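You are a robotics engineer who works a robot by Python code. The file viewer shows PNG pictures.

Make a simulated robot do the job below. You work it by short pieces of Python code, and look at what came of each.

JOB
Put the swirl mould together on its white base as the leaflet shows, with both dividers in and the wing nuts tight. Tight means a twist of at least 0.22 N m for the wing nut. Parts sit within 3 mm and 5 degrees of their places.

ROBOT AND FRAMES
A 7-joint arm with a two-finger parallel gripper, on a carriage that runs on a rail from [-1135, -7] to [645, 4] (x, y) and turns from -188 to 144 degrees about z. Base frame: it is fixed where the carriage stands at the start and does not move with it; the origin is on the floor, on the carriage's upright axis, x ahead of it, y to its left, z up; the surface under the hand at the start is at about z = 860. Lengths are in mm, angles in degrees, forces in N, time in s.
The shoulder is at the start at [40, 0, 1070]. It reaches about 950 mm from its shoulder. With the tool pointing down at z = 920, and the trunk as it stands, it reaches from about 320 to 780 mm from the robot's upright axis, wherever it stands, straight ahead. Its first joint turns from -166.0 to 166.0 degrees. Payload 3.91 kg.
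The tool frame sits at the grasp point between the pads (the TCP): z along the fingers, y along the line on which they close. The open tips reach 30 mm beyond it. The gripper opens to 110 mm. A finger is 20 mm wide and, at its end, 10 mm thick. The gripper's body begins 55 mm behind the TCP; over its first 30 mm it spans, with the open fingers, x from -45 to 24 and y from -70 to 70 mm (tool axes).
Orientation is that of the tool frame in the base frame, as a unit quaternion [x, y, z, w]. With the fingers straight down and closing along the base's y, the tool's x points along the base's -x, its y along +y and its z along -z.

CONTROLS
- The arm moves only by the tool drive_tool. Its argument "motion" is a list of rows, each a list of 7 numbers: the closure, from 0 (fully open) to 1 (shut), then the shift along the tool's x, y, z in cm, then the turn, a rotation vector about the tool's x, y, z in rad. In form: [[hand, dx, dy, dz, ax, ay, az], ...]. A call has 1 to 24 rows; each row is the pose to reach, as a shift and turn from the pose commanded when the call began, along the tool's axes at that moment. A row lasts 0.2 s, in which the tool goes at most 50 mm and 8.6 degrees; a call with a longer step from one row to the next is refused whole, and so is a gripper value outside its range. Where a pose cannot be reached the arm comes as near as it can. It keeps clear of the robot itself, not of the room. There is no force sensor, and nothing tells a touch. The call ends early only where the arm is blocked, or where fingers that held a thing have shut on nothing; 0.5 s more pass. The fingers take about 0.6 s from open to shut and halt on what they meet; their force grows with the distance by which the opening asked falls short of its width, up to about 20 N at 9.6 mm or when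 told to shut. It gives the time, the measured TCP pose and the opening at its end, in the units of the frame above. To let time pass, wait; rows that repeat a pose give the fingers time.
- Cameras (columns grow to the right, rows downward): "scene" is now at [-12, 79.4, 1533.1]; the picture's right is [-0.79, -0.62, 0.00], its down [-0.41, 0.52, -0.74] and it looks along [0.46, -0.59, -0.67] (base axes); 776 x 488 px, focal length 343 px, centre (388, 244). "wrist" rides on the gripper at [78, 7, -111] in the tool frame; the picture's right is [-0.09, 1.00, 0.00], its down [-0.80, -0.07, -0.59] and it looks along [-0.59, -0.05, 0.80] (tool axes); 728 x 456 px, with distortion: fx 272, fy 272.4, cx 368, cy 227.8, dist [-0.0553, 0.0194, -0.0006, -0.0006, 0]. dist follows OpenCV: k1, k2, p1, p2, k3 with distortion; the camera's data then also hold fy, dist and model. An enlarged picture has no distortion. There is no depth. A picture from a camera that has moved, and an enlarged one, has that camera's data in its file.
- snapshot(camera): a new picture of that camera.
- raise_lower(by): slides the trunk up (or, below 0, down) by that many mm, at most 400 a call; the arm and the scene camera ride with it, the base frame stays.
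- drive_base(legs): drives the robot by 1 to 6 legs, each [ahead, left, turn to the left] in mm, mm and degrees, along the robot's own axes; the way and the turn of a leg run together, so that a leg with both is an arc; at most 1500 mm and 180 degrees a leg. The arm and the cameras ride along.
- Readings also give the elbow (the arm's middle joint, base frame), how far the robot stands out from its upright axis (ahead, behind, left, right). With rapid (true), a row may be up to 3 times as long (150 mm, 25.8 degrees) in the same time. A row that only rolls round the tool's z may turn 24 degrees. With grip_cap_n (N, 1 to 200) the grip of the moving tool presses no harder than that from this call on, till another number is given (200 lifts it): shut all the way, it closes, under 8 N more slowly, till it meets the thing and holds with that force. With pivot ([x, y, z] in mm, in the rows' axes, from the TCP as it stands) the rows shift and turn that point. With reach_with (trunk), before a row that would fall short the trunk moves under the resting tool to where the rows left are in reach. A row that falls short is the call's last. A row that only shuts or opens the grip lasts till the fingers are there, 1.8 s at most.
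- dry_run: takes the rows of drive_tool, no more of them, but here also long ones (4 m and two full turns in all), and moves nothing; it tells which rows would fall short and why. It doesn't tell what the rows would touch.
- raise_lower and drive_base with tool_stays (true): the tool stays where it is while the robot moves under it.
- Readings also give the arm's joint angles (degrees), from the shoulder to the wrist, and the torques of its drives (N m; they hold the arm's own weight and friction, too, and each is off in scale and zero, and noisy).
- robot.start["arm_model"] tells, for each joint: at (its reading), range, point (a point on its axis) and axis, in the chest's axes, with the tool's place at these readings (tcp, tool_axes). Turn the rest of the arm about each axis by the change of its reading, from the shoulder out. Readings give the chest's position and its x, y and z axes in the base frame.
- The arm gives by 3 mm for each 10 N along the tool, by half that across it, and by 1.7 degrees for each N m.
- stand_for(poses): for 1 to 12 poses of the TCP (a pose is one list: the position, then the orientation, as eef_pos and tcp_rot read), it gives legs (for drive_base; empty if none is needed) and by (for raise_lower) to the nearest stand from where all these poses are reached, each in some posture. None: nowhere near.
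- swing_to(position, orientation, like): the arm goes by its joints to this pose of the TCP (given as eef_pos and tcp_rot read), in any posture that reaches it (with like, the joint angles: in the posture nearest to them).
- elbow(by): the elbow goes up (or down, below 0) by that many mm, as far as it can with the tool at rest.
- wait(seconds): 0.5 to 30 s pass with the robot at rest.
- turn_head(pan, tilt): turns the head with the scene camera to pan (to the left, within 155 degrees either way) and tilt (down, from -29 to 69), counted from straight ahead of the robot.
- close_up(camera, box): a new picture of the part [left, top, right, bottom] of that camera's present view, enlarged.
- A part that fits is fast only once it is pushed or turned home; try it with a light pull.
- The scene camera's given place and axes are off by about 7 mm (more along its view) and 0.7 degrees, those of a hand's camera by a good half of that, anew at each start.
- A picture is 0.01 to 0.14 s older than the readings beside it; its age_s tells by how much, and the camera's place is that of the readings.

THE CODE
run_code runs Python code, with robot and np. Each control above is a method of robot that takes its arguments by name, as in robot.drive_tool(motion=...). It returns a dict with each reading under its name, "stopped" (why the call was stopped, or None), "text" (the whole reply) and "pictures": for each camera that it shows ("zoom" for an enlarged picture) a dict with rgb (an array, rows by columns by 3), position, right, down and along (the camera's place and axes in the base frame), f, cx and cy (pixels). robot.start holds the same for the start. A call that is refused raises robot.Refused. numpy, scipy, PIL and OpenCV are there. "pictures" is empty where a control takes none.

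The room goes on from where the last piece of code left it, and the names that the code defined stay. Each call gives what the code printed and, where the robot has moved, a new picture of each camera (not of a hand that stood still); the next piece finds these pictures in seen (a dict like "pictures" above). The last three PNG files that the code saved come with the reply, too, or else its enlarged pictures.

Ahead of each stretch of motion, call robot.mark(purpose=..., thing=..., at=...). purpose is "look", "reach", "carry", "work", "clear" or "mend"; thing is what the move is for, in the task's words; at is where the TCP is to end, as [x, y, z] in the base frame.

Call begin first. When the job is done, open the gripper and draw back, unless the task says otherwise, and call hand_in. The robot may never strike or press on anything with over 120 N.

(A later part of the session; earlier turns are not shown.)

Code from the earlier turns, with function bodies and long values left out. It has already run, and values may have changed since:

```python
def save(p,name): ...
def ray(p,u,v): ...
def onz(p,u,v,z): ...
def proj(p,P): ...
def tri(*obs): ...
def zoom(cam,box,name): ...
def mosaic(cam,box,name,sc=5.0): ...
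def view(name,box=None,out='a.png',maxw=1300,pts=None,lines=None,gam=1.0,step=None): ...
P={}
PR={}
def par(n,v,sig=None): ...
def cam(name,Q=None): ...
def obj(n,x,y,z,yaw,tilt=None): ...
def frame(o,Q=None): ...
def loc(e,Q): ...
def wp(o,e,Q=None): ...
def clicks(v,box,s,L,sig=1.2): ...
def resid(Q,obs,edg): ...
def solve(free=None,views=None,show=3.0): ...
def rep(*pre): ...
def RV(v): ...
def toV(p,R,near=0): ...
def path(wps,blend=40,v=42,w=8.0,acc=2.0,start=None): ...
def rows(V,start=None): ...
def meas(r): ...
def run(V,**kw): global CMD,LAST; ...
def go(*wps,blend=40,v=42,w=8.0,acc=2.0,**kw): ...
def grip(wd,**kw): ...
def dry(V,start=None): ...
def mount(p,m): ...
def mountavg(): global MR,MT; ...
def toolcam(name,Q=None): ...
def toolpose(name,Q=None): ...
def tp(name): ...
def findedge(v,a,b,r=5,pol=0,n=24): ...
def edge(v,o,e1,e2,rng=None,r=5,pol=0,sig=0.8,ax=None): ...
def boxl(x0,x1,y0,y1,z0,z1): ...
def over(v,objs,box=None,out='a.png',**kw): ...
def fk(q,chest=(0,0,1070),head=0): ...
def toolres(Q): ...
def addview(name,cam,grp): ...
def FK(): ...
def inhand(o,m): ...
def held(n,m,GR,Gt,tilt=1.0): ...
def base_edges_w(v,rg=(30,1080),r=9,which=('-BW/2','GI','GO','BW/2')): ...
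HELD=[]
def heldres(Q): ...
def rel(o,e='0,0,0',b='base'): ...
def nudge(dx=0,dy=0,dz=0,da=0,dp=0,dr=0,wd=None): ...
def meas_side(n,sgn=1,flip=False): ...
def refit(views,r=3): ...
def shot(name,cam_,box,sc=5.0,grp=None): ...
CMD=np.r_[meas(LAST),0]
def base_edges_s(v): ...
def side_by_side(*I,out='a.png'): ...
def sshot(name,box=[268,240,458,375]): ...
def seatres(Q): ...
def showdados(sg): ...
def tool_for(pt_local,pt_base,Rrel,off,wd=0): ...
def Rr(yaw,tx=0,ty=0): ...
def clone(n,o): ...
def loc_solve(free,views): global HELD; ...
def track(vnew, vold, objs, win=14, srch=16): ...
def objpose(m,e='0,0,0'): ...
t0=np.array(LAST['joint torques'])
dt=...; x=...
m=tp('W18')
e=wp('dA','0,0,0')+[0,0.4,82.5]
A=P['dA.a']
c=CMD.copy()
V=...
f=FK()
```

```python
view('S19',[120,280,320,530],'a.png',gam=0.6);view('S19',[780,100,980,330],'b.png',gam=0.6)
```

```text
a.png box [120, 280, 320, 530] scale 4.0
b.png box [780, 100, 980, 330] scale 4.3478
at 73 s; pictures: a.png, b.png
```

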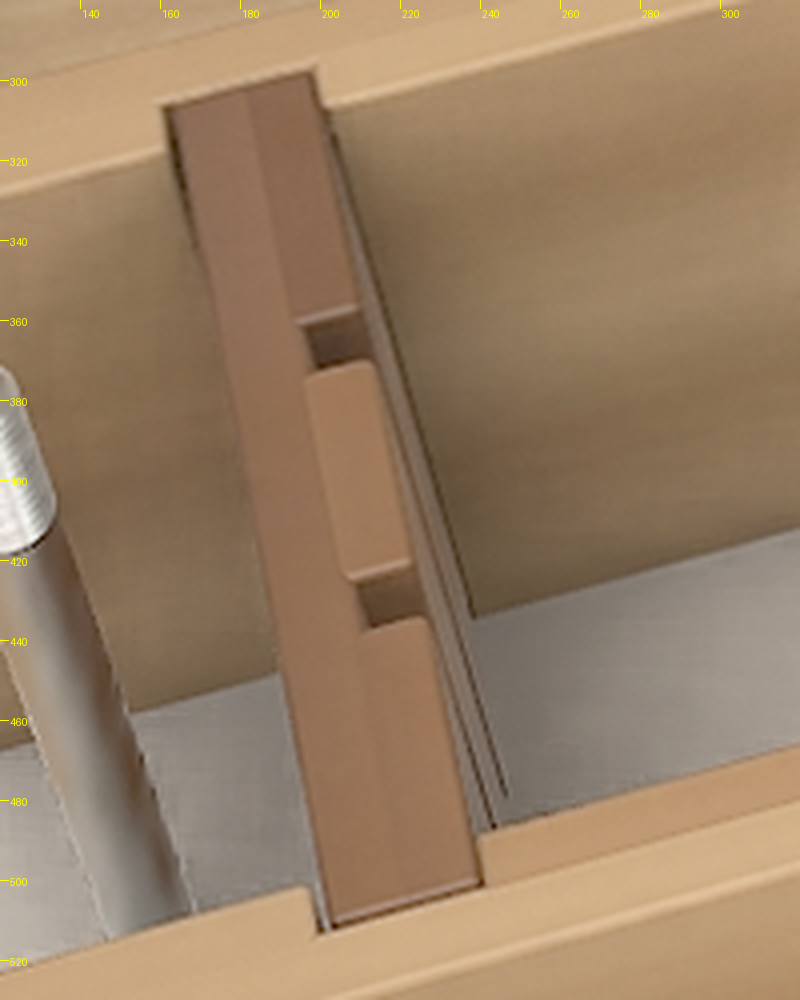

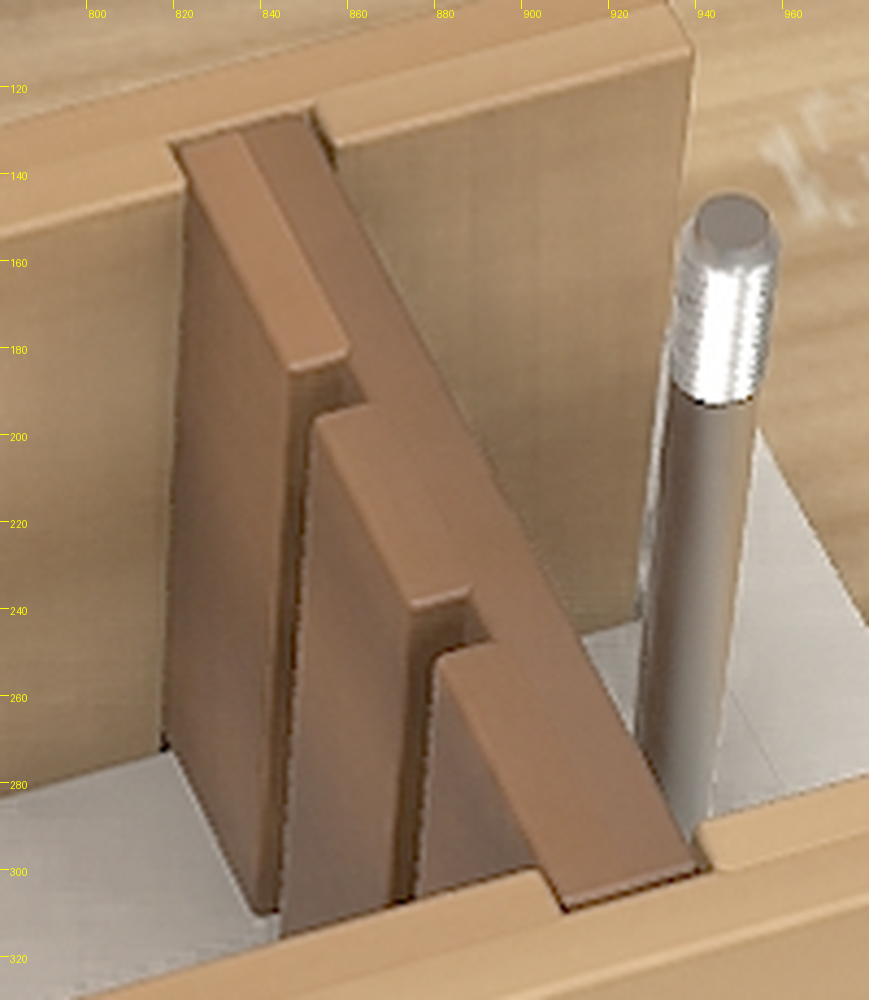

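```python
obj('eP2',*wp('base','120,0,0')[:2],'BZ',P['base.a']+90,0.1);obj('eM2',*wp('base','-120,0,0')[:2],'BZ',P['base.a']-90,0.1)
clicks('S19',[120,280],4.0,dict(eP2={'-EL/2,-ET/2,EH':(172,107),'-EL/2,ET/2,EH':(311,71),'EL/2,-ET/2,EH':(331,922),'EL/2,ET/2,EH':(480,880),'-E2,ET/2-ED,EH':(297,321),'-E1,ET/2-ED,EH':(309,373),'E1,ET/2-ED,EH':(352,580),'E2,ET/2-ED,EH':(364,631)},base={}),sig=0.6)
clicks('S19',[780,100],4.3478,dict(eM2={'EL/2,ET/2,EH':(178,147),'EL/2,-ET/2,EH':(302,111),'-EL/2,ET/2,EH':(565,904),'-EL/2,-ET/2,EH':(696,862),'E2,ET/2-ED,EH':(346,353),'E1,ET/2-ED,EH':(370,402),'-E1,ET/2-ED,EH':(470,590),'-E2,ET/2-ED,EH':(495,640)},base={'-SX,0,SZ':(732,222)}),sig=0.6)
base_edges_s('S19');clicks('S19',[0,0],1.1354,dict(base={'SX,0,SZ':(126,427)}),sig=1.0)
loc_solve(['gS19','eP2','eM2'],['S19'])
def slots(p='eP2',m_='eM2'):
    return [rel(p,'-(E1+E2)/2,ET/2-ED,EH')[0],rel(m_,'(E1+E2)/2,ET/2-ED,EH')[0],rel(p,'(E1+E2)/2,ET/2-ED,EH')[0],rel(m_,'-(E1+E2)/2,ET/2-ED,EH')[0]]
SLT=slots()
m=FK();GR,Gt=inhand('dA',m);Gt[1]=0;GR=np.round(GR);print(Gt)
mid=(SLT[0]+SLT[1])/2;ya=np.degrees((SLT[0][1]-SLT[1][1])/238)
off=np.array([0,1.0,-0.3,0,0,0.15])
h=tool_for([0,0,0],[mid[0],mid[1],74.5+6],Rr(ya),off);print(h)
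robot.mark(purpose='carry',thing='first divider',at=[float(h[0]),float(h[1]),966])
c=CMD.copy();h1=h.copy();h1[2]=1095
V=path([[c[0],c[1]-0.7,1060,c[3],0,0,0],[700,-420,1098,3,0,0,0],h1,h],blend=[45,60,20],v=42,acc=5);print(len(V),V[:3],V[-5:])
run(V);f=FK();objpose(f)
shot('W20','wrist',[250,0,500,290],5);sshot('S20',[268,225,458,375])
held('d20',f,GR,Gt,tilt=1)
over('W20',['base','d20','sF','sN','eP2'],out='a.png');over('S20',['base','d20','eP2','eM2'],out='b.png');view('W20',[350,1000,950,1480],'c.png',gam=0.6)
```

```text
S19 base -150,GO,0 150,GO,0 inl 1.0 off [-0.2 -0.3]
S19 base BL/2,-BW/2,0 BL/2,BW/2,0 inl 1.0 off [0.2 0.3]
S19 base -BL/2,-50,0 -BL/2,-22,0 inl 1.0 off [0.3 0.5]
S19 base -BL/2,30,0 -BL/2,BW/2,0 inl 1.0 off [ 0.6 -0.1]
rms 0.85
eP2 in base [119.29 -14.41  74.45] ypr [90.09  0.01 -0.  ]
eM2 in base [-118.85  -14.69   74.45] ypr [-90.1   -0.02  -0.01]
eP2 in base [119.25  12.05  74.44] ypr [90.09  0.01 -0.  ]
eM2 in base [-118.81   11.77   74.44] ypr [-90.1   -0.02  -0.01]
fk [ 890.75 -478.69  948.38    0.8    -0.07   -0.25] fk-cmd [-0.27 -1.72 -0.28 -0.01 -0.07 -0.25]
[ 0.32  0.   80.71]
[ 462.04 -384.45 1047.37    4.24    0.     -0.15    0.  ]
19 [[ 891.01 -476.99  952.79    0.81    0.      0.      0.  ]
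 [ 891.01 -477.07  965.18    0.81    0.      0.      0.  ]
 [ 891.01 -477.2   985.82    0.81    0.      0.      0.  ]] [[ 487.62 -388.27 1095.32    4.11    0.     -0.13    0.  ]
 [ 463.49 -384.67 1084.36    4.23    0.     -0.15    0.  ]
 [ 462.04 -384.45 1063.88    4.24    0.     -0.15    0.  ]
 [ 462.04 -384.45 1051.5     4.24    0.     -0.15    0.  ]
 [ 462.04 -384.45 1047.37    4.24    0.     -0.15    0.  ]]
t=76.7 rows=19 cmd [ 462.04 -384.45 1047.37    4.24    0.     -0.15    0.  ] meas-cmd [-2.44 -0.25  0.33  0.12  0.23  0.04] grip 3.8 
   q [82.7, 15.6, -39.1, 113.3, 11.8, 54.9, -131.4] tau [-0.42, -11.65, -0.25, -8.61, 0.04, -0.08, -0.1] chest [609.5, 4.4, 1070.7]
fk [ 458.49 -385.39 1047.26    4.23    0.19   -0.05] fk-cmd [-3.55 -0.94 -0.11 -0.01  0.19  0.1 ]
held 0,0,0 in base [ -3.74 -16.29  80.69] ypr [ 0.06  0.19 -0.05]
a.png box [0, 0, 1321, 1493] scale 0.6698
b.png box [0, 0, 1145, 902] scale 1.1086
c.png box [350, 1000, 950, 1480] scale 2.0833
at 77 s; pictures: scene, wrist, a.png, b.png, c.png
```

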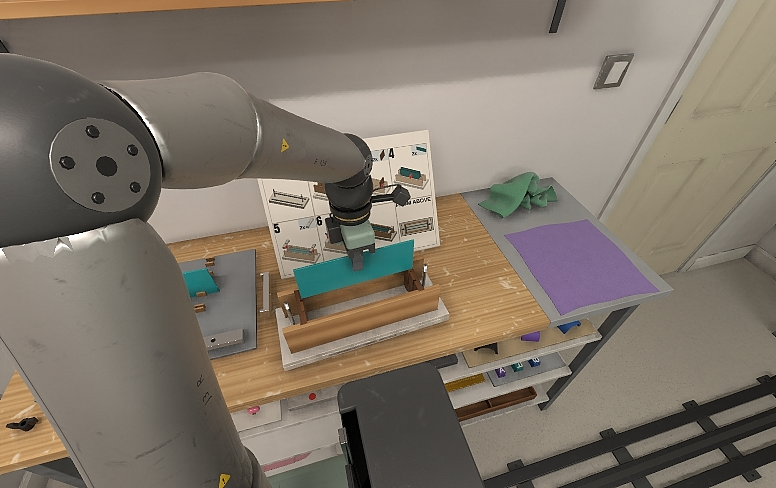

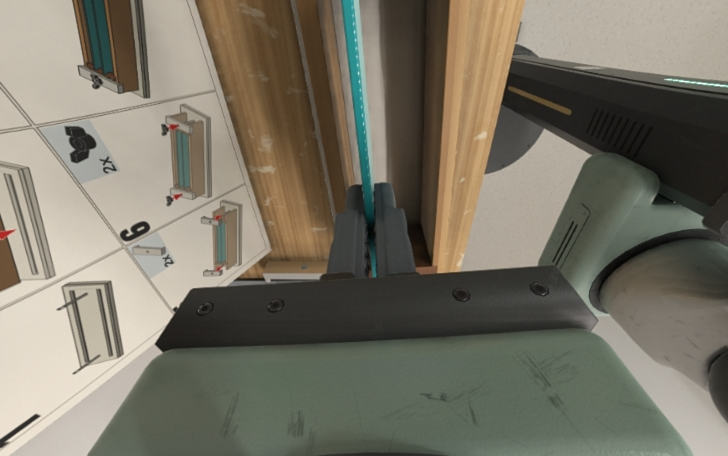

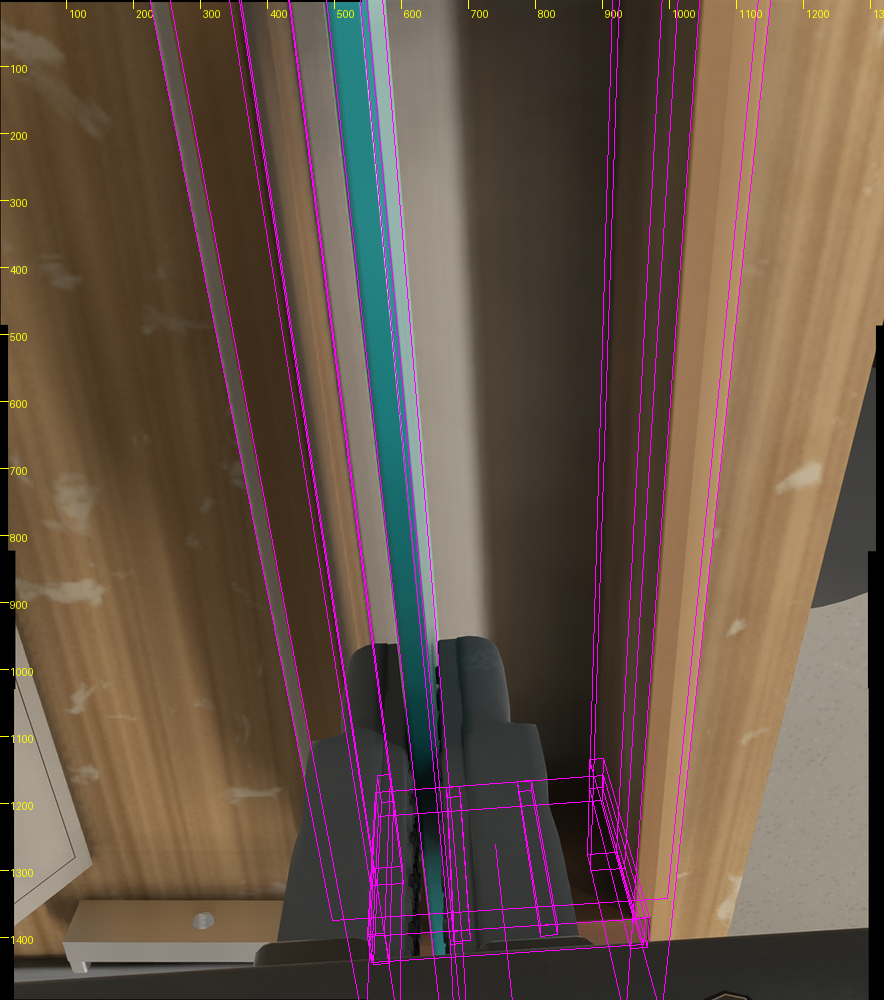

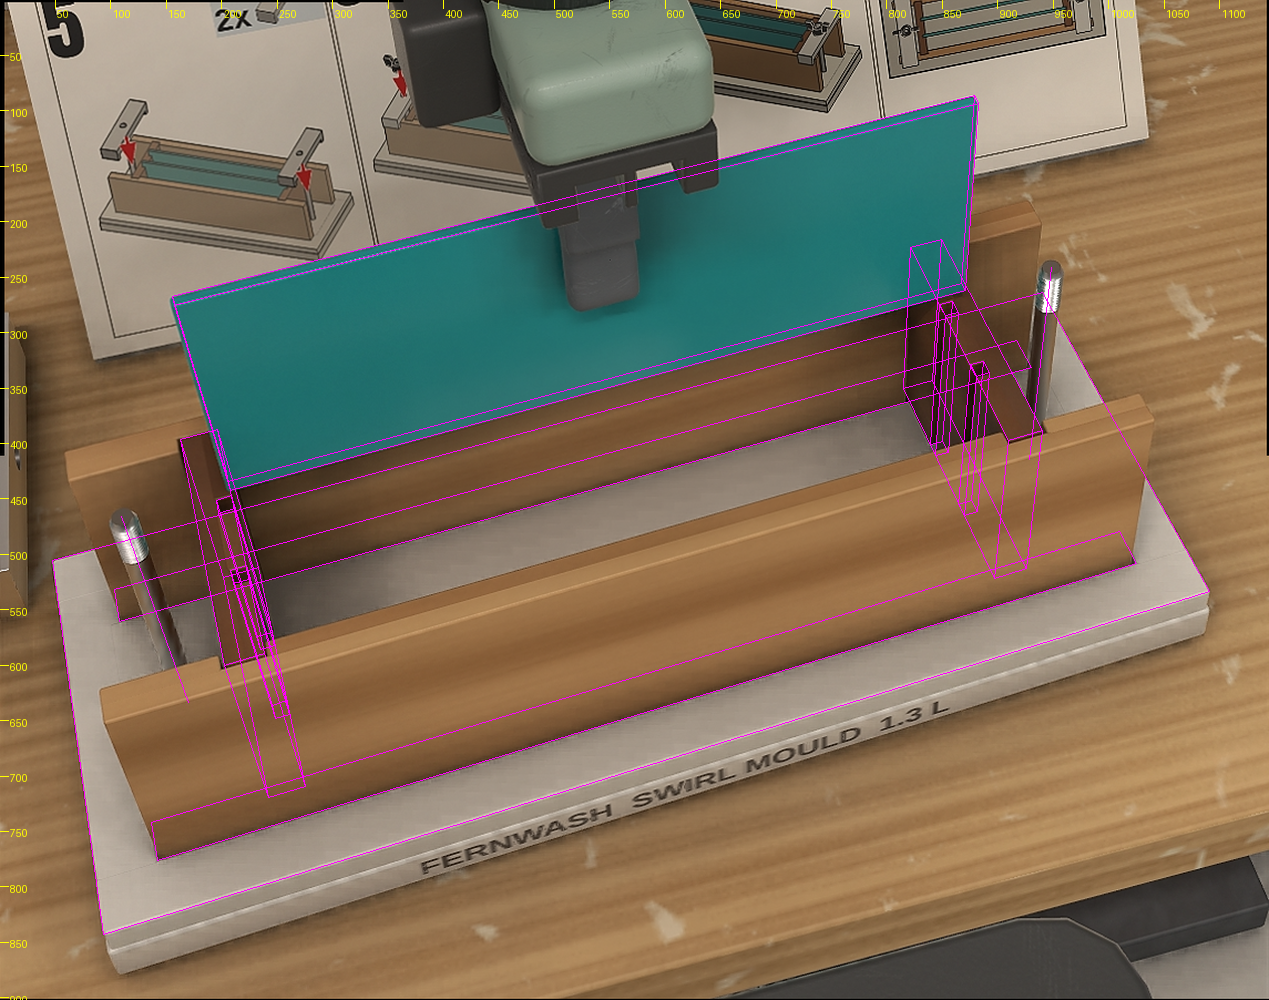

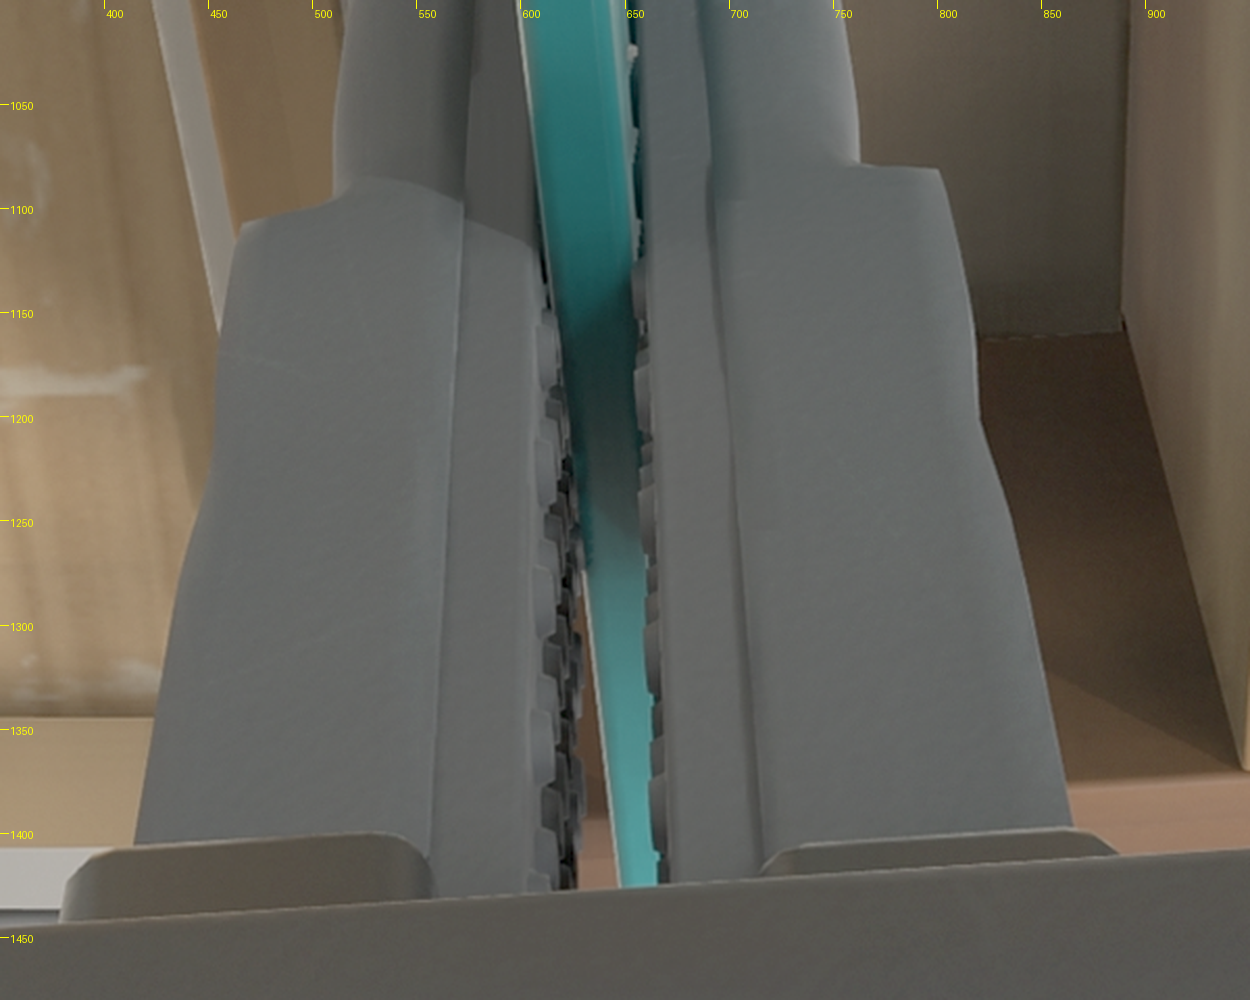

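```python
def new_sides(k):
    for n,o in [(f'sF{k}','sF'),(f'sN{k}','sN')]:
        clone(n,o);PR[n+'.z']=(P[o+'.z'],0.05);PR[n+'.rx']=(0,0.05);PR[n+'.ry']=(0,0.02)
new_sides(4)
clicks('S19',[120,280],4.0,dict(sF4={'DO,ST/2-DD,SH':(161,104),'DI,ST/2-DD,SH':(316,65)},sN4={'-DO,ST/2-DD,SH':(316,936),'-DO,ST/2,SH':(308,884),'-DI,ST/2-DD,SH':(486,887),'-DI,ST/2,SH':(477,833)}),sig=0.6)
clicks('S19',[780,100],4.3478,dict(sF4={'-DI,ST/2-DD,SH':(168,143),'-DO,ST/2-DD,SH':(314,104)},sN4={'DI,ST/2-DD,SH':(564,915),'DI,ST/2,SH':(540,867),'DO,ST/2-DD,SH':(714,871),'DO,ST/2,SH':(692,822)}),sig=0.6)
edge('S19','sN4','-100,ST/2,SH','100,ST/2,SH',r=3,sig=0.4)
loc_solve(['sF4','sN4'],['S19']);rel('sF4','0,0,SH');rel('sN4','0,0,SH')
def meas_div(n,k=4,take=True):
    w,s,o=f'W{n}',f'S{n}',f'd{n}'
    if take: shot(w,'wrist',[250,0,500,290],5);sshot(s,[268,225,458,375])
    for it,r in enumerate((8,3)):
        edge(w,'base','-110,-BW/2,0','160,-BW/2,0',(30,1000),ax=1,r=min(r,5),sig=2)
        edge(w,f'sN{k}','100,ST/2,SH','-100,ST/2,SH',(30,1300),ax=1,r=r,sig=1.2)
        edge(w,f'sF{k}','-100,ST/2,SH','100,ST/2,SH',(30,900),ax=1,r=r,sig=1.2)
        loc_solve(['g'+w],[w])
    held(o,toV(*toolpose(w)[::-1],CMD[3]),GR,Gt)
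    edge(w,o,'-100,-VT/2,VH','100,-VT/2,VH',(30,900),r=6,ax=1,sig=1.5);edge(w,o,'-100,VT/2,0','100,VT/2,0',(30,900),r=4,ax=1,sig=1.0)
    base_edges_s(s)
    for e in [('-100,VT/2,0','100,VT/2,0'),('VL/2,VT/2,25','VL/2,VT/2,VH'),('-VL/2,VT/2,35','-VL/2,VT/2,VH'),('40,-VT/2,VH','VL/2,-VT/2,VH'),('-50,-VT/2,VH','-VL/2,-VT/2,VH')]: edge(s,o,*e,r=5,sig=0.6)
    HELD.append((w,o,0));loc_solve(['g'+w,'g'+s,o],[w,s]);m=tp(w);rel(o,'VL/2,0,0');rel(o,'-VL/2,0,0');return m,rel(o)
m,_=meas_div(20,take=False);print(inhand('d20',m)[1],inhand('d20',FK())[1])
over('W20',['d20','sF4','sN4'],[200,0,1200,500],'a.png');view('W20',[200,0,1200,500],'b.png',gam=0.6)
```

```text
S19 sN4 -100,ST/2,SH 100,ST/2,SH inl 1.0 off [-0.3  0. ]
rms 0.74
sF4 in base [  0.19 -44.52  75.01] ypr [0.1 0.  0. ]
sN4 in base [ 0.4  43.1  75.03] ypr [179.99   0.     0.  ]
W20 base -110,-BW/2,0 160,-BW/2,0 inl 1.0 off [ 0.  -0.2]
W20 sN4 100,ST/2,SH -100,ST/2,SH inl 0.92 off [-1.3 -1.3]
W20 sF4 -100,ST/2,SH 100,ST/2,SH inl 1.0 off [-4.8 -3.3]
rms 0.82
W20 base -110,-BW/2,0 160,-BW/2,0 inl 1.0 off [2.7 1.6]
W20 sN4 100,ST/2,SH -100,ST/2,SH inl 0.96 off [ 0.6 -0.1]
W20 sF4 -100,ST/2,SH 100,ST/2,SH inl 1.0 off [-1.2 -0.7]
rms 0.82
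W20 d20 -100,-VT/2,VH 100,-VT/2,VH inl 1.0 off [5.  3.6]
W20 d20 -100,VT/2,0 100,VT/2,0 inl 1.0 off [-1.6 -1. ]
S20 base -150,GO,0 150,GO,0 inl 1.0 off [-0.3 -0.4]
S20 base BL/2,-BW/2,0 BL/2,BW/2,0 inl 1.0 off [-0.  -0.1]
S20 base -BL/2,-50,0 -BL/2,-22,0 inl 1.0 off [0.  0.1]
S20 base -BL/2,30,0 -BL/2,BW/2,0 inl 1.0 off [ 0.3 -0.6]
S20 d20 -100,VT/2,0 100,VT/2,0 inl 1.0 off [-1.5 -1.4]
S20 d20 VL/2,VT/2,25 VL/2,VT/2,VH inl 1.0 off [-2.5 -3.2]
S20 d20 -VL/2,VT/2,35 -VL/2,VT/2,VH inl 1.0 off [-0.9 -1. ]
S20 d20 40,-VT/2,VH VL/2,-VT/2,VH inl 0.96 off [-1.8 -1.7]
S20 d20 -50,-VT/2,VH -VL/2,-VT/2,VH inl 1.0 off [1.8 1.8]
rms 0.77
tool by vision [ 458.48 -385.43 1047.9     4.31    0.17    0.03] vis-cmd [-3.57 -0.98  0.53  0.07  0.17  0.18] vis-meas [-1.12 -0.73  0.2  -0.05 -0.07  0.13]
d20 in base [115.19 -15.85  80.55] ypr [0.14 0.16 0.23]
d20 in base [-121.23  -16.44   81.23] ypr [0.14 0.16 0.23]
d20 in base [ -3.02 -16.14  80.89] ypr [0.14 0.16 0.23]
fk [ 458.49 -385.39 1047.26    4.23    0.19   -0.05] fk-cmd [-3.55 -0.94 -0.11 -0.01  0.19  0.1 ]
[-0.37  0.08 81.15] [-0.4   0.15 80.51]
a.png box [200, 0, 1200, 500] scale 1.3
b.png box [200, 0, 1200, 500] scale 1.3
at 77 s; pictures: a.png, b.png
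```

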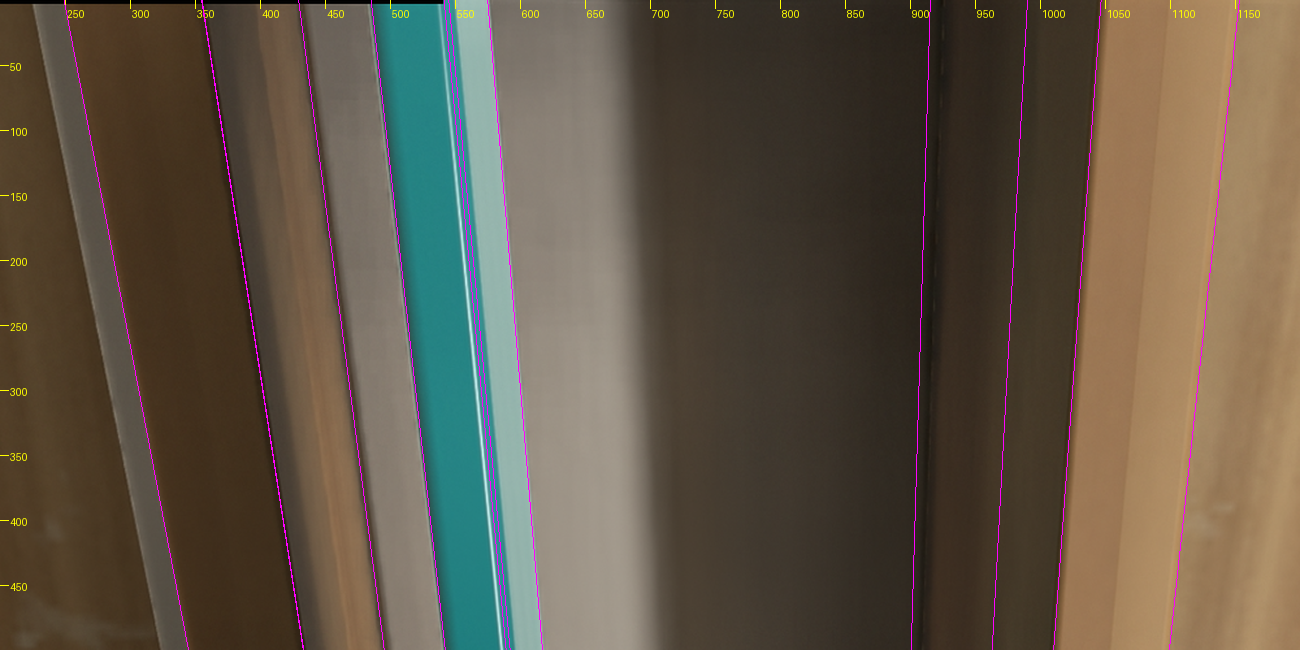

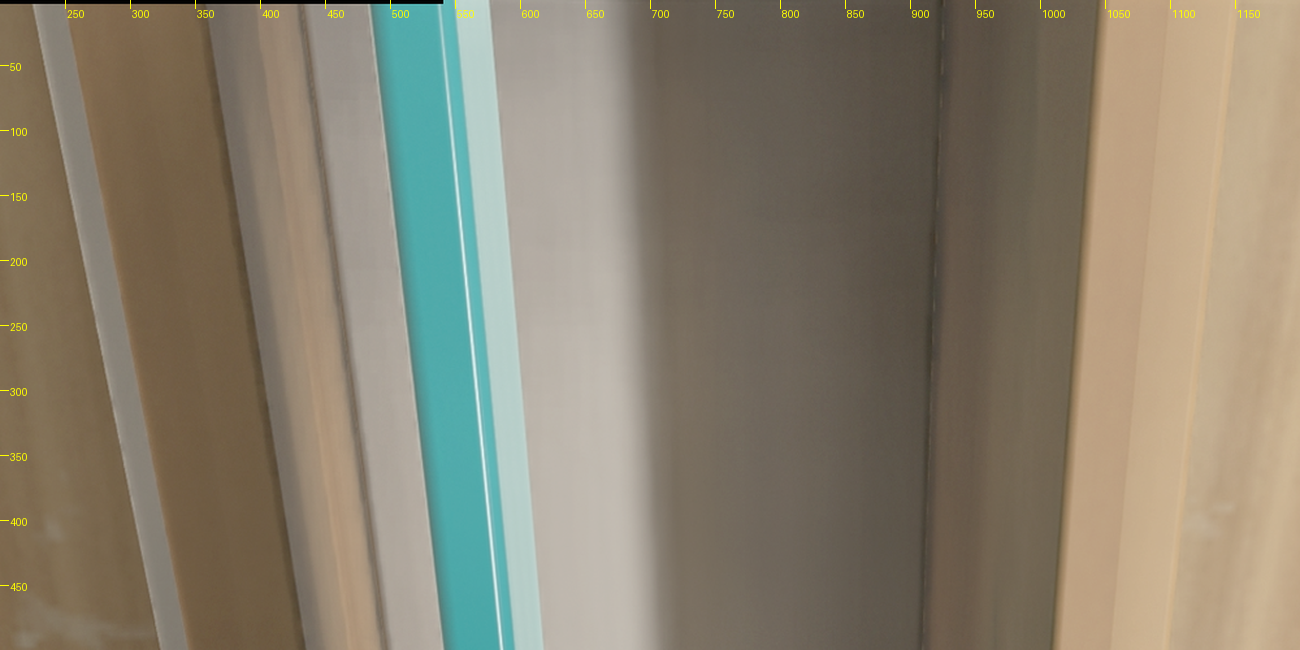

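```python
GR,Gt=inhand('d20',m)
import io,contextlib
def quiet(f,*a,keep=('in base','tool by','rms','big','fk ','held'),**k):
    b=io.StringIO()
    with contextlib.redirect_stdout(b): r=f(*a,**k)
    print('\n'.join(l for l in b.getvalue().splitlines() if any(x in l for x in keep)));return r
go(nudge(2.5,1.3,-3.5,-0.05,-0.1),v=3);FK()
m,_=quiet(meas_div,21)
side_by_side(view('S21',[160,400,280,520],None,maxw=640,gam=0.6),view('S21',[800,220,920,340],None,maxw=640,gam=0.6))
```

```text
t=77.7 rows=4 cmd [ 464.44 -382.97 1043.87    4.19   -0.1    -0.15    0.  ] meas-cmd [ 0.26 -0.53  0.03  0.17  0.33  0.04] grip 3.8 
   q [82.1, 15.2, -38.9, 114.3, 11.6, 54.2, -130.8] tau [-0.91, -11.58, -0.44, -8.33, -0.07, -0.2, -0.04] chest [609.5, 4.4, 1070.7]
fk [ 464.48 -383.59 1044.13    4.38    0.14   -0.05] fk-cmd [ 0.04 -0.61  0.26  0.18  0.24  0.1 ]
rms 0.83
rms 0.94
rms 0.71
tool by vision [ 464.31 -383.01 1044.58    4.37    0.16   -0.07] vis-cmd [-0.13 -0.04  0.72  0.18  0.26  0.08] vis-meas [-0.39  0.49  0.68  0.01 -0.07  0.04]
d21 in base [119.99 -13.85  77.31] ypr [0.21 0.19 0.14]
d21 in base [-116.42  -14.72   78.1 ] ypr [0.21 0.19 0.14]
d21 in base [  1.79 -14.28  77.7 ] ypr [0.21 0.19 0.14]
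at 78 s; pictures: scene, wrist, a.png
```

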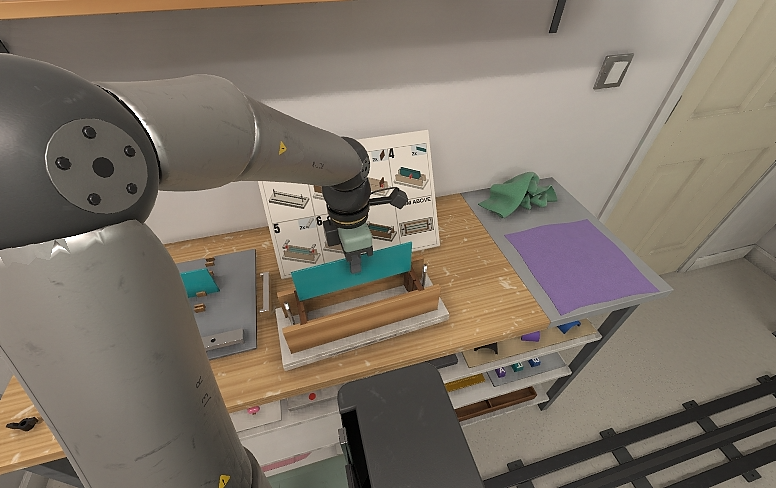

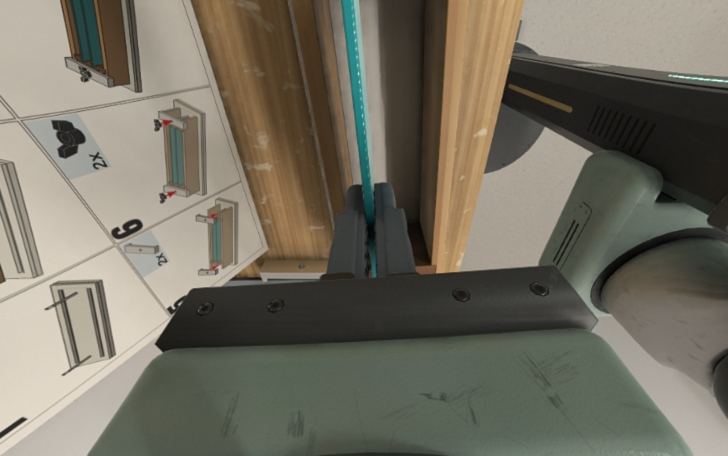

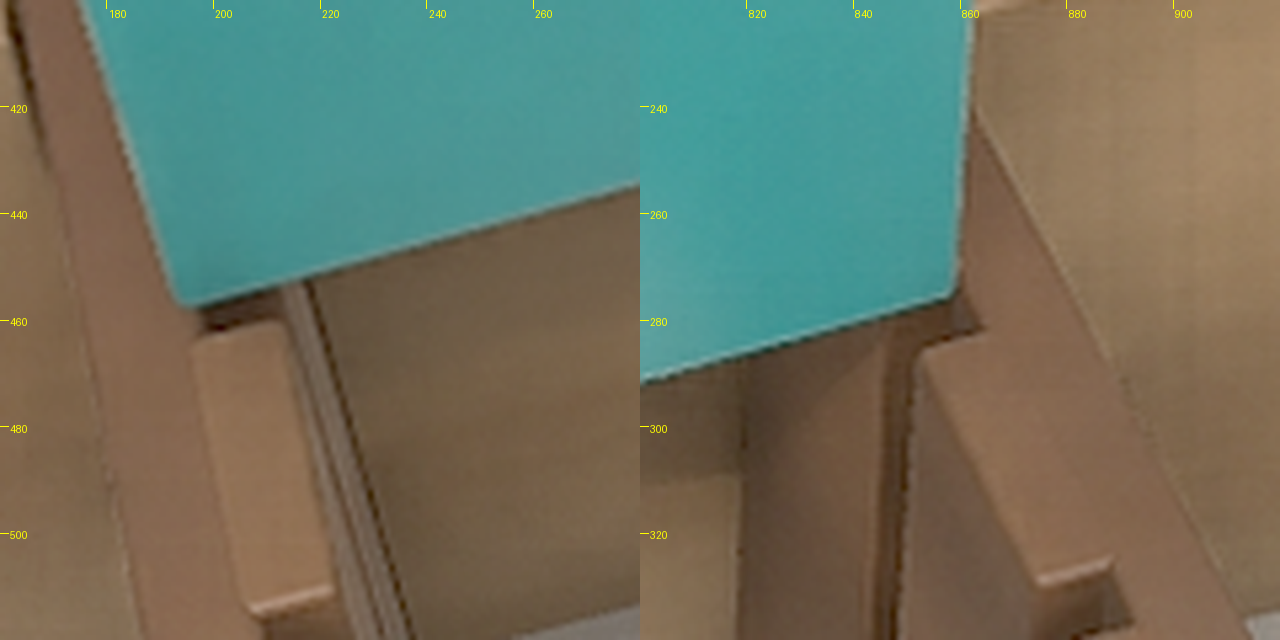

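```python
t0=np.array(LAST['joint torques'])
run([nudge(-1.6,-0.2,z,-0.13,-0.05) for z in (-0.5,-1.2,-2.2,-3.5,-5,-7.5)]);f=FK();objpose(f);print('dtau',np.array(LAST['joint torques'])-t0)
m,_=quiet(meas_div,22)
side_by_side(view('S22',[160,400,280,520],None,maxw=640,gam=0.6),view('S22',[800,220,920,340],None,maxw=640,gam=0.6))
```

```text
t=79.2 rows=6 cmd [ 462.86 -383.29 1036.37    4.06   -0.15   -0.15    0.  ] meas-cmd [1.24 0.29 1.03 0.07 0.04 0.03] grip 3.8 
   q [82.7, 15.9, -38.7, 114.7, 12.5, 53.5, -131.5] tau [-0.51, -11.31, -0.29, -8.14, 0.1, -0.21, -0.08] chest [609.5, 4.4, 1070.7]
fk [ 463.31 -382.94 1037.4     4.07   -0.17   -0.03] fk-cmd [ 0.45  0.35  1.04  0.01 -0.02  0.12]
held 0,0,0 in base [  2.46 -14.09  70.4 ] ypr [-0.1  -0.17  0.17]
dtau [ 0.4   0.27  0.15  0.19  0.17 -0.01 -0.04]
rms 0.88
rms 0.89
rms 0.67
tool by vision [ 463.42 -382.93 1038.03    4.07   -0.19   -0.11] vis-cmd [ 0.56  0.36  1.66  0.01 -0.04  0.04] vis-meas [-0.68  0.07  0.63 -0.06 -0.07  0.01]
d22 in base [119.71 -14.3   71.44] ypr [-0.06 -0.13  0.11]
d22 in base [-116.7   -14.03   70.9 ] ypr [-0.06 -0.13  0.11]
d22 in base [  1.51 -14.17  71.17] ypr [-0.06 -0.13  0.11]
at 79 s; pictures: scene, wrist, a.png
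```

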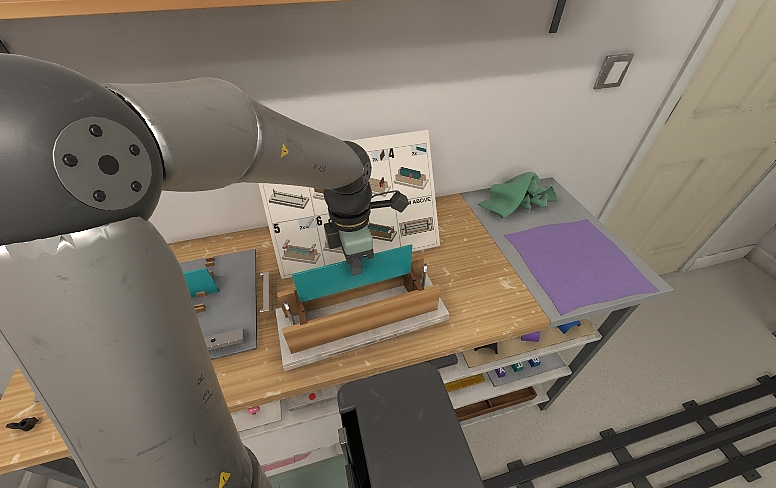

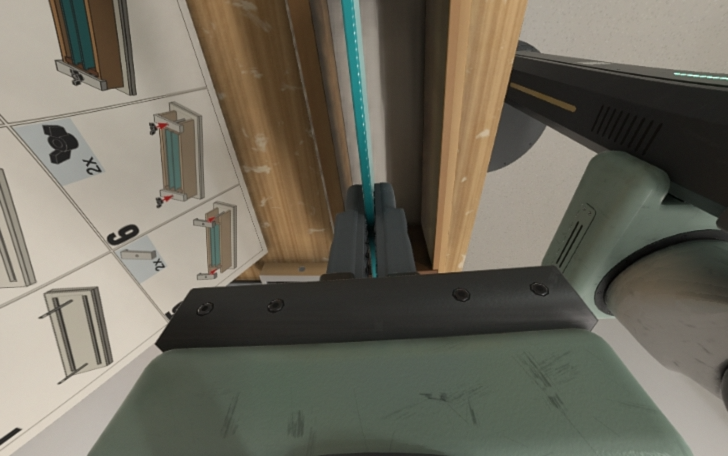

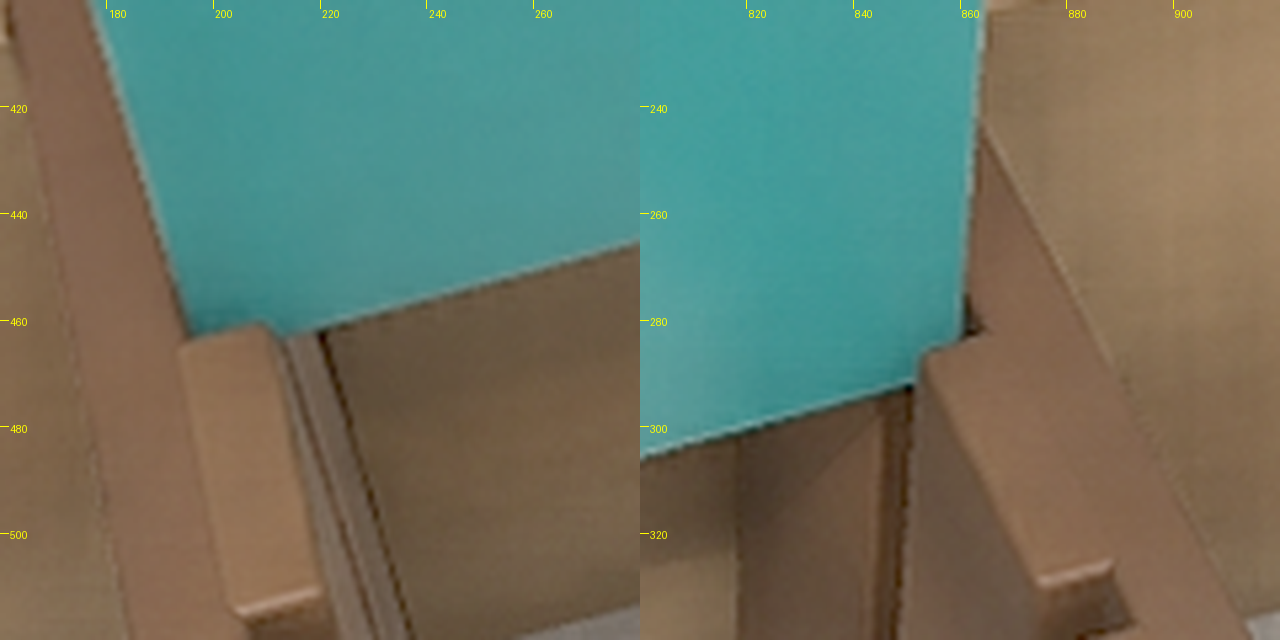

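```python
go(nudge(-0.7,0,-8,0.05,0.1),nudge(-0.7,0.2,-71,0.05,0.1),blend=3,v=12,acc=4);f=FK();objpose(f);print('dtau',np.array(LAST['joint torques'])-t0)
sshot('S23');view('S23')
```

```text
t=81.4 rows=10 cmd [ 462.15 -383.14  965.37    4.11   -0.05   -0.15    0.  ] meas-cmd [-0.05  0.44  2.13 -0.1  -0.06 -0.08] grip 3.8 
   q [87.0, 23.0, -34.9, 118.7, 19.2, 43.7, -137.3] tau [-0.85, -10.31, -0.65, -5.98, -0.02, -0.34, -0.06] chest [609.6, 4.7, 1070.9]
fk [ 461.08 -383.18  967.04    3.88   -0.16   -0.15] fk-cmd [-1.07 -0.03  1.67 -0.23 -0.11  0.  ]
held 0,0,0 in base [  0.2  -14.34   0.03] ypr [-0.29 -0.16  0.05]
dtau [ 0.06  1.27 -0.21  2.35  0.05 -0.14 -0.02]
a.png box [0, 0, 1145, 812] scale 1.1354
at 81 s; pictures: scene, wrist, a.png
```

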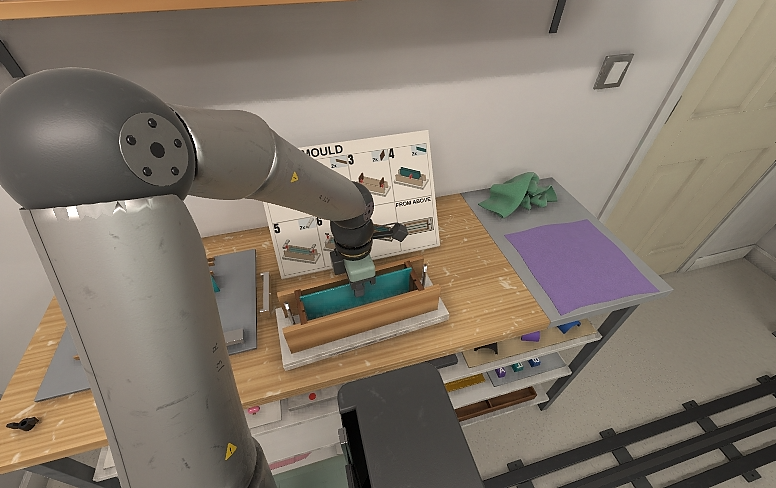

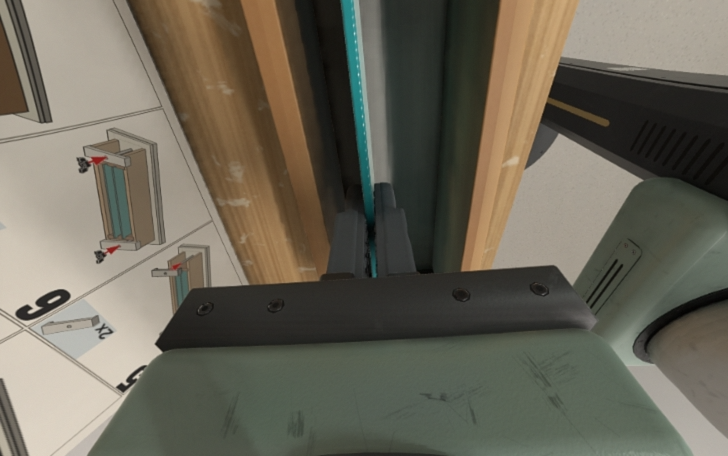

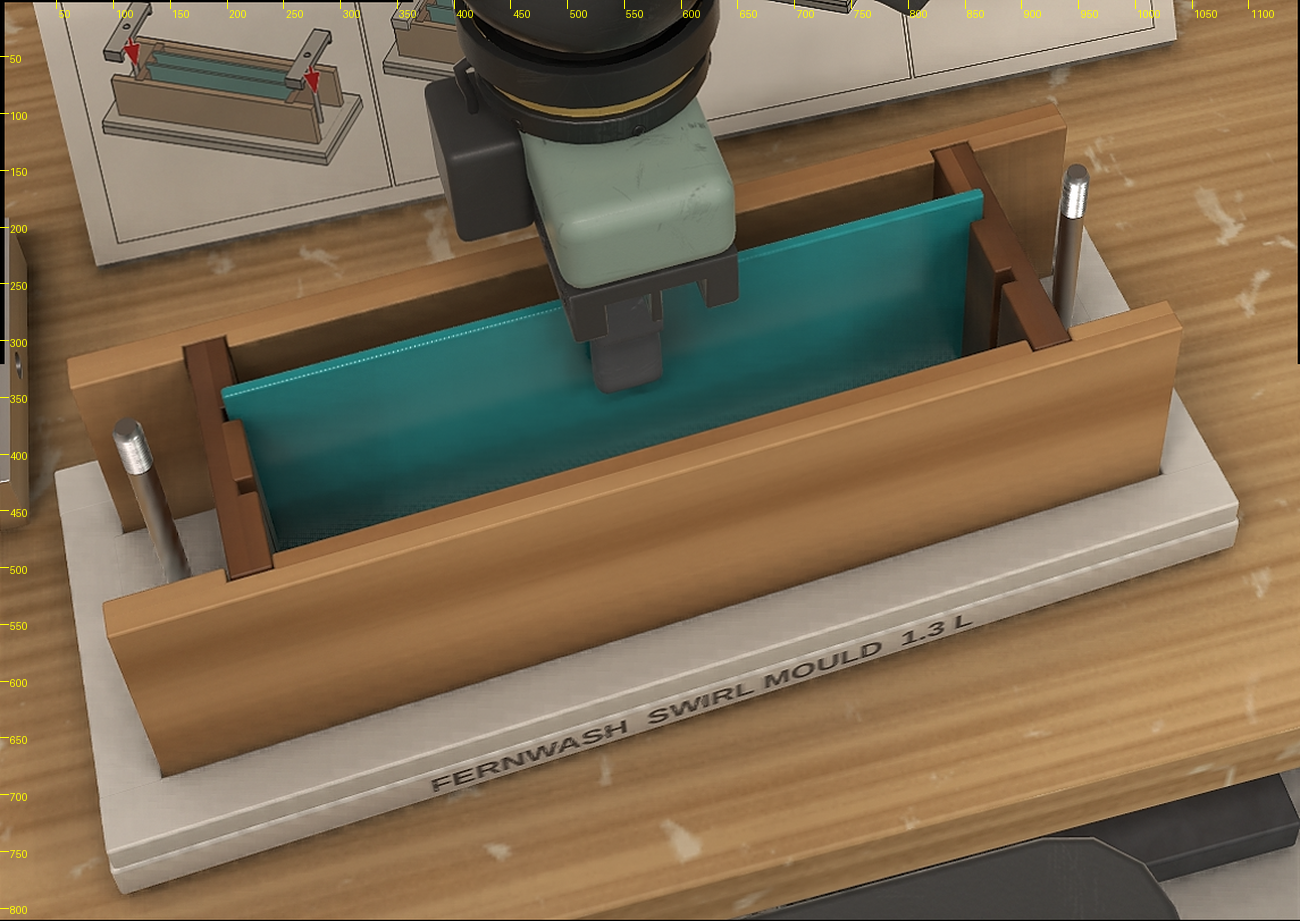

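```python
robot.mark(purpose='clear',thing='first divider',at=[462,-383,1050])
grip(13)
e=wp('dB','0,0,0')+[0,0.4,88];A=P['dB.a'];print(e,A)
robot.mark(purpose='reach',thing='second divider',at=[float(x) for x in e])
c=CMD.copy()
V=path([[c[0],c[1],1060,c[3],0,0,13],[e[0],e[1]+2,1050,A,0,0,26],[e[0]+0.3,e[1]+1.3,e[2]-0.5,A,0,0,26]],blend=[30,40],w=8.3,acc=4);print(len(V));run(V)
f=FK();print(f[:3]-e)
if abs(f[1]-e[1])<1.5: grip(0);FK()
sshot('S24');view('S24',[120,280,320,530],'a.png',gam=0.6);view('S24',[780,100,980,330],'b.png',gam=0.6)
```

```text
t=82.1 rows=1 cmd [ 462.15 -383.14  965.37    4.11   -0.05   -0.15   13.  ] meas-cmd [-1.35 -0.26  0.43 -0.1  -0.06  0.03] grip 12.7 
   q [87.1, 23.2, -34.8, 118.8, 19.3, 43.4, -137.5] tau [-0.33, -12.49, -0.59, -6.85, 0.05, -0.24, -0.14] chest [609.5, 4.4, 1070.6]
[ 890.84 -523.17  955.66] 0.7829760570266674
19
t=86.3 rows=19 cmd [ 891.14 -521.87  955.16    0.78    0.      0.     26.  ] meas-cmd [-0.94 -0.43  1.64 -0.32  0.   -0.23] grip 26.0 
   q [50.5, 40.3, -22.9, 88.0, 17.8, 55.1, -78.8] tau [-1.07, -19.49, -1.24, -7.79, 0.0, -0.17, -0.07] chest [609.6, 4.4, 1070.7]
fk [ 889.56 -522.98  957.09    0.5    -0.03   -0.23] fk-cmd [-1.58 -1.11  1.93 -0.28 -0.03 -0.23]
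[-1.28  0.19  1.43]
t=86.9 rows=1 cmd [ 891.14 -521.87  955.16    0.78    0.      0.      0.  ] meas-cmd [-0.94 -0.53  1.74 -0.21  0.   -0.34] grip 3.3 
   q [50.4, 40.3, -22.9, 88.0, 17.8, 55.0, -78.8] tau [-0.91, -19.79, -1.18, -7.19, -0.03, 0.0, -0.09] chest [609.5, 4.4, 1070.7]
fk [ 890.56 -522.92  957.09    0.6    -0.05   -0.33] fk-cmd [-0.59 -1.04  1.93 -0.18 -0.05 -0.33]
a.png box [120, 280, 320, 530] scale 4.0
b.png box [780, 100, 980, 330] scale 4.3478
at 87 s; pictures: scene, wrist, a.png, b.png
```

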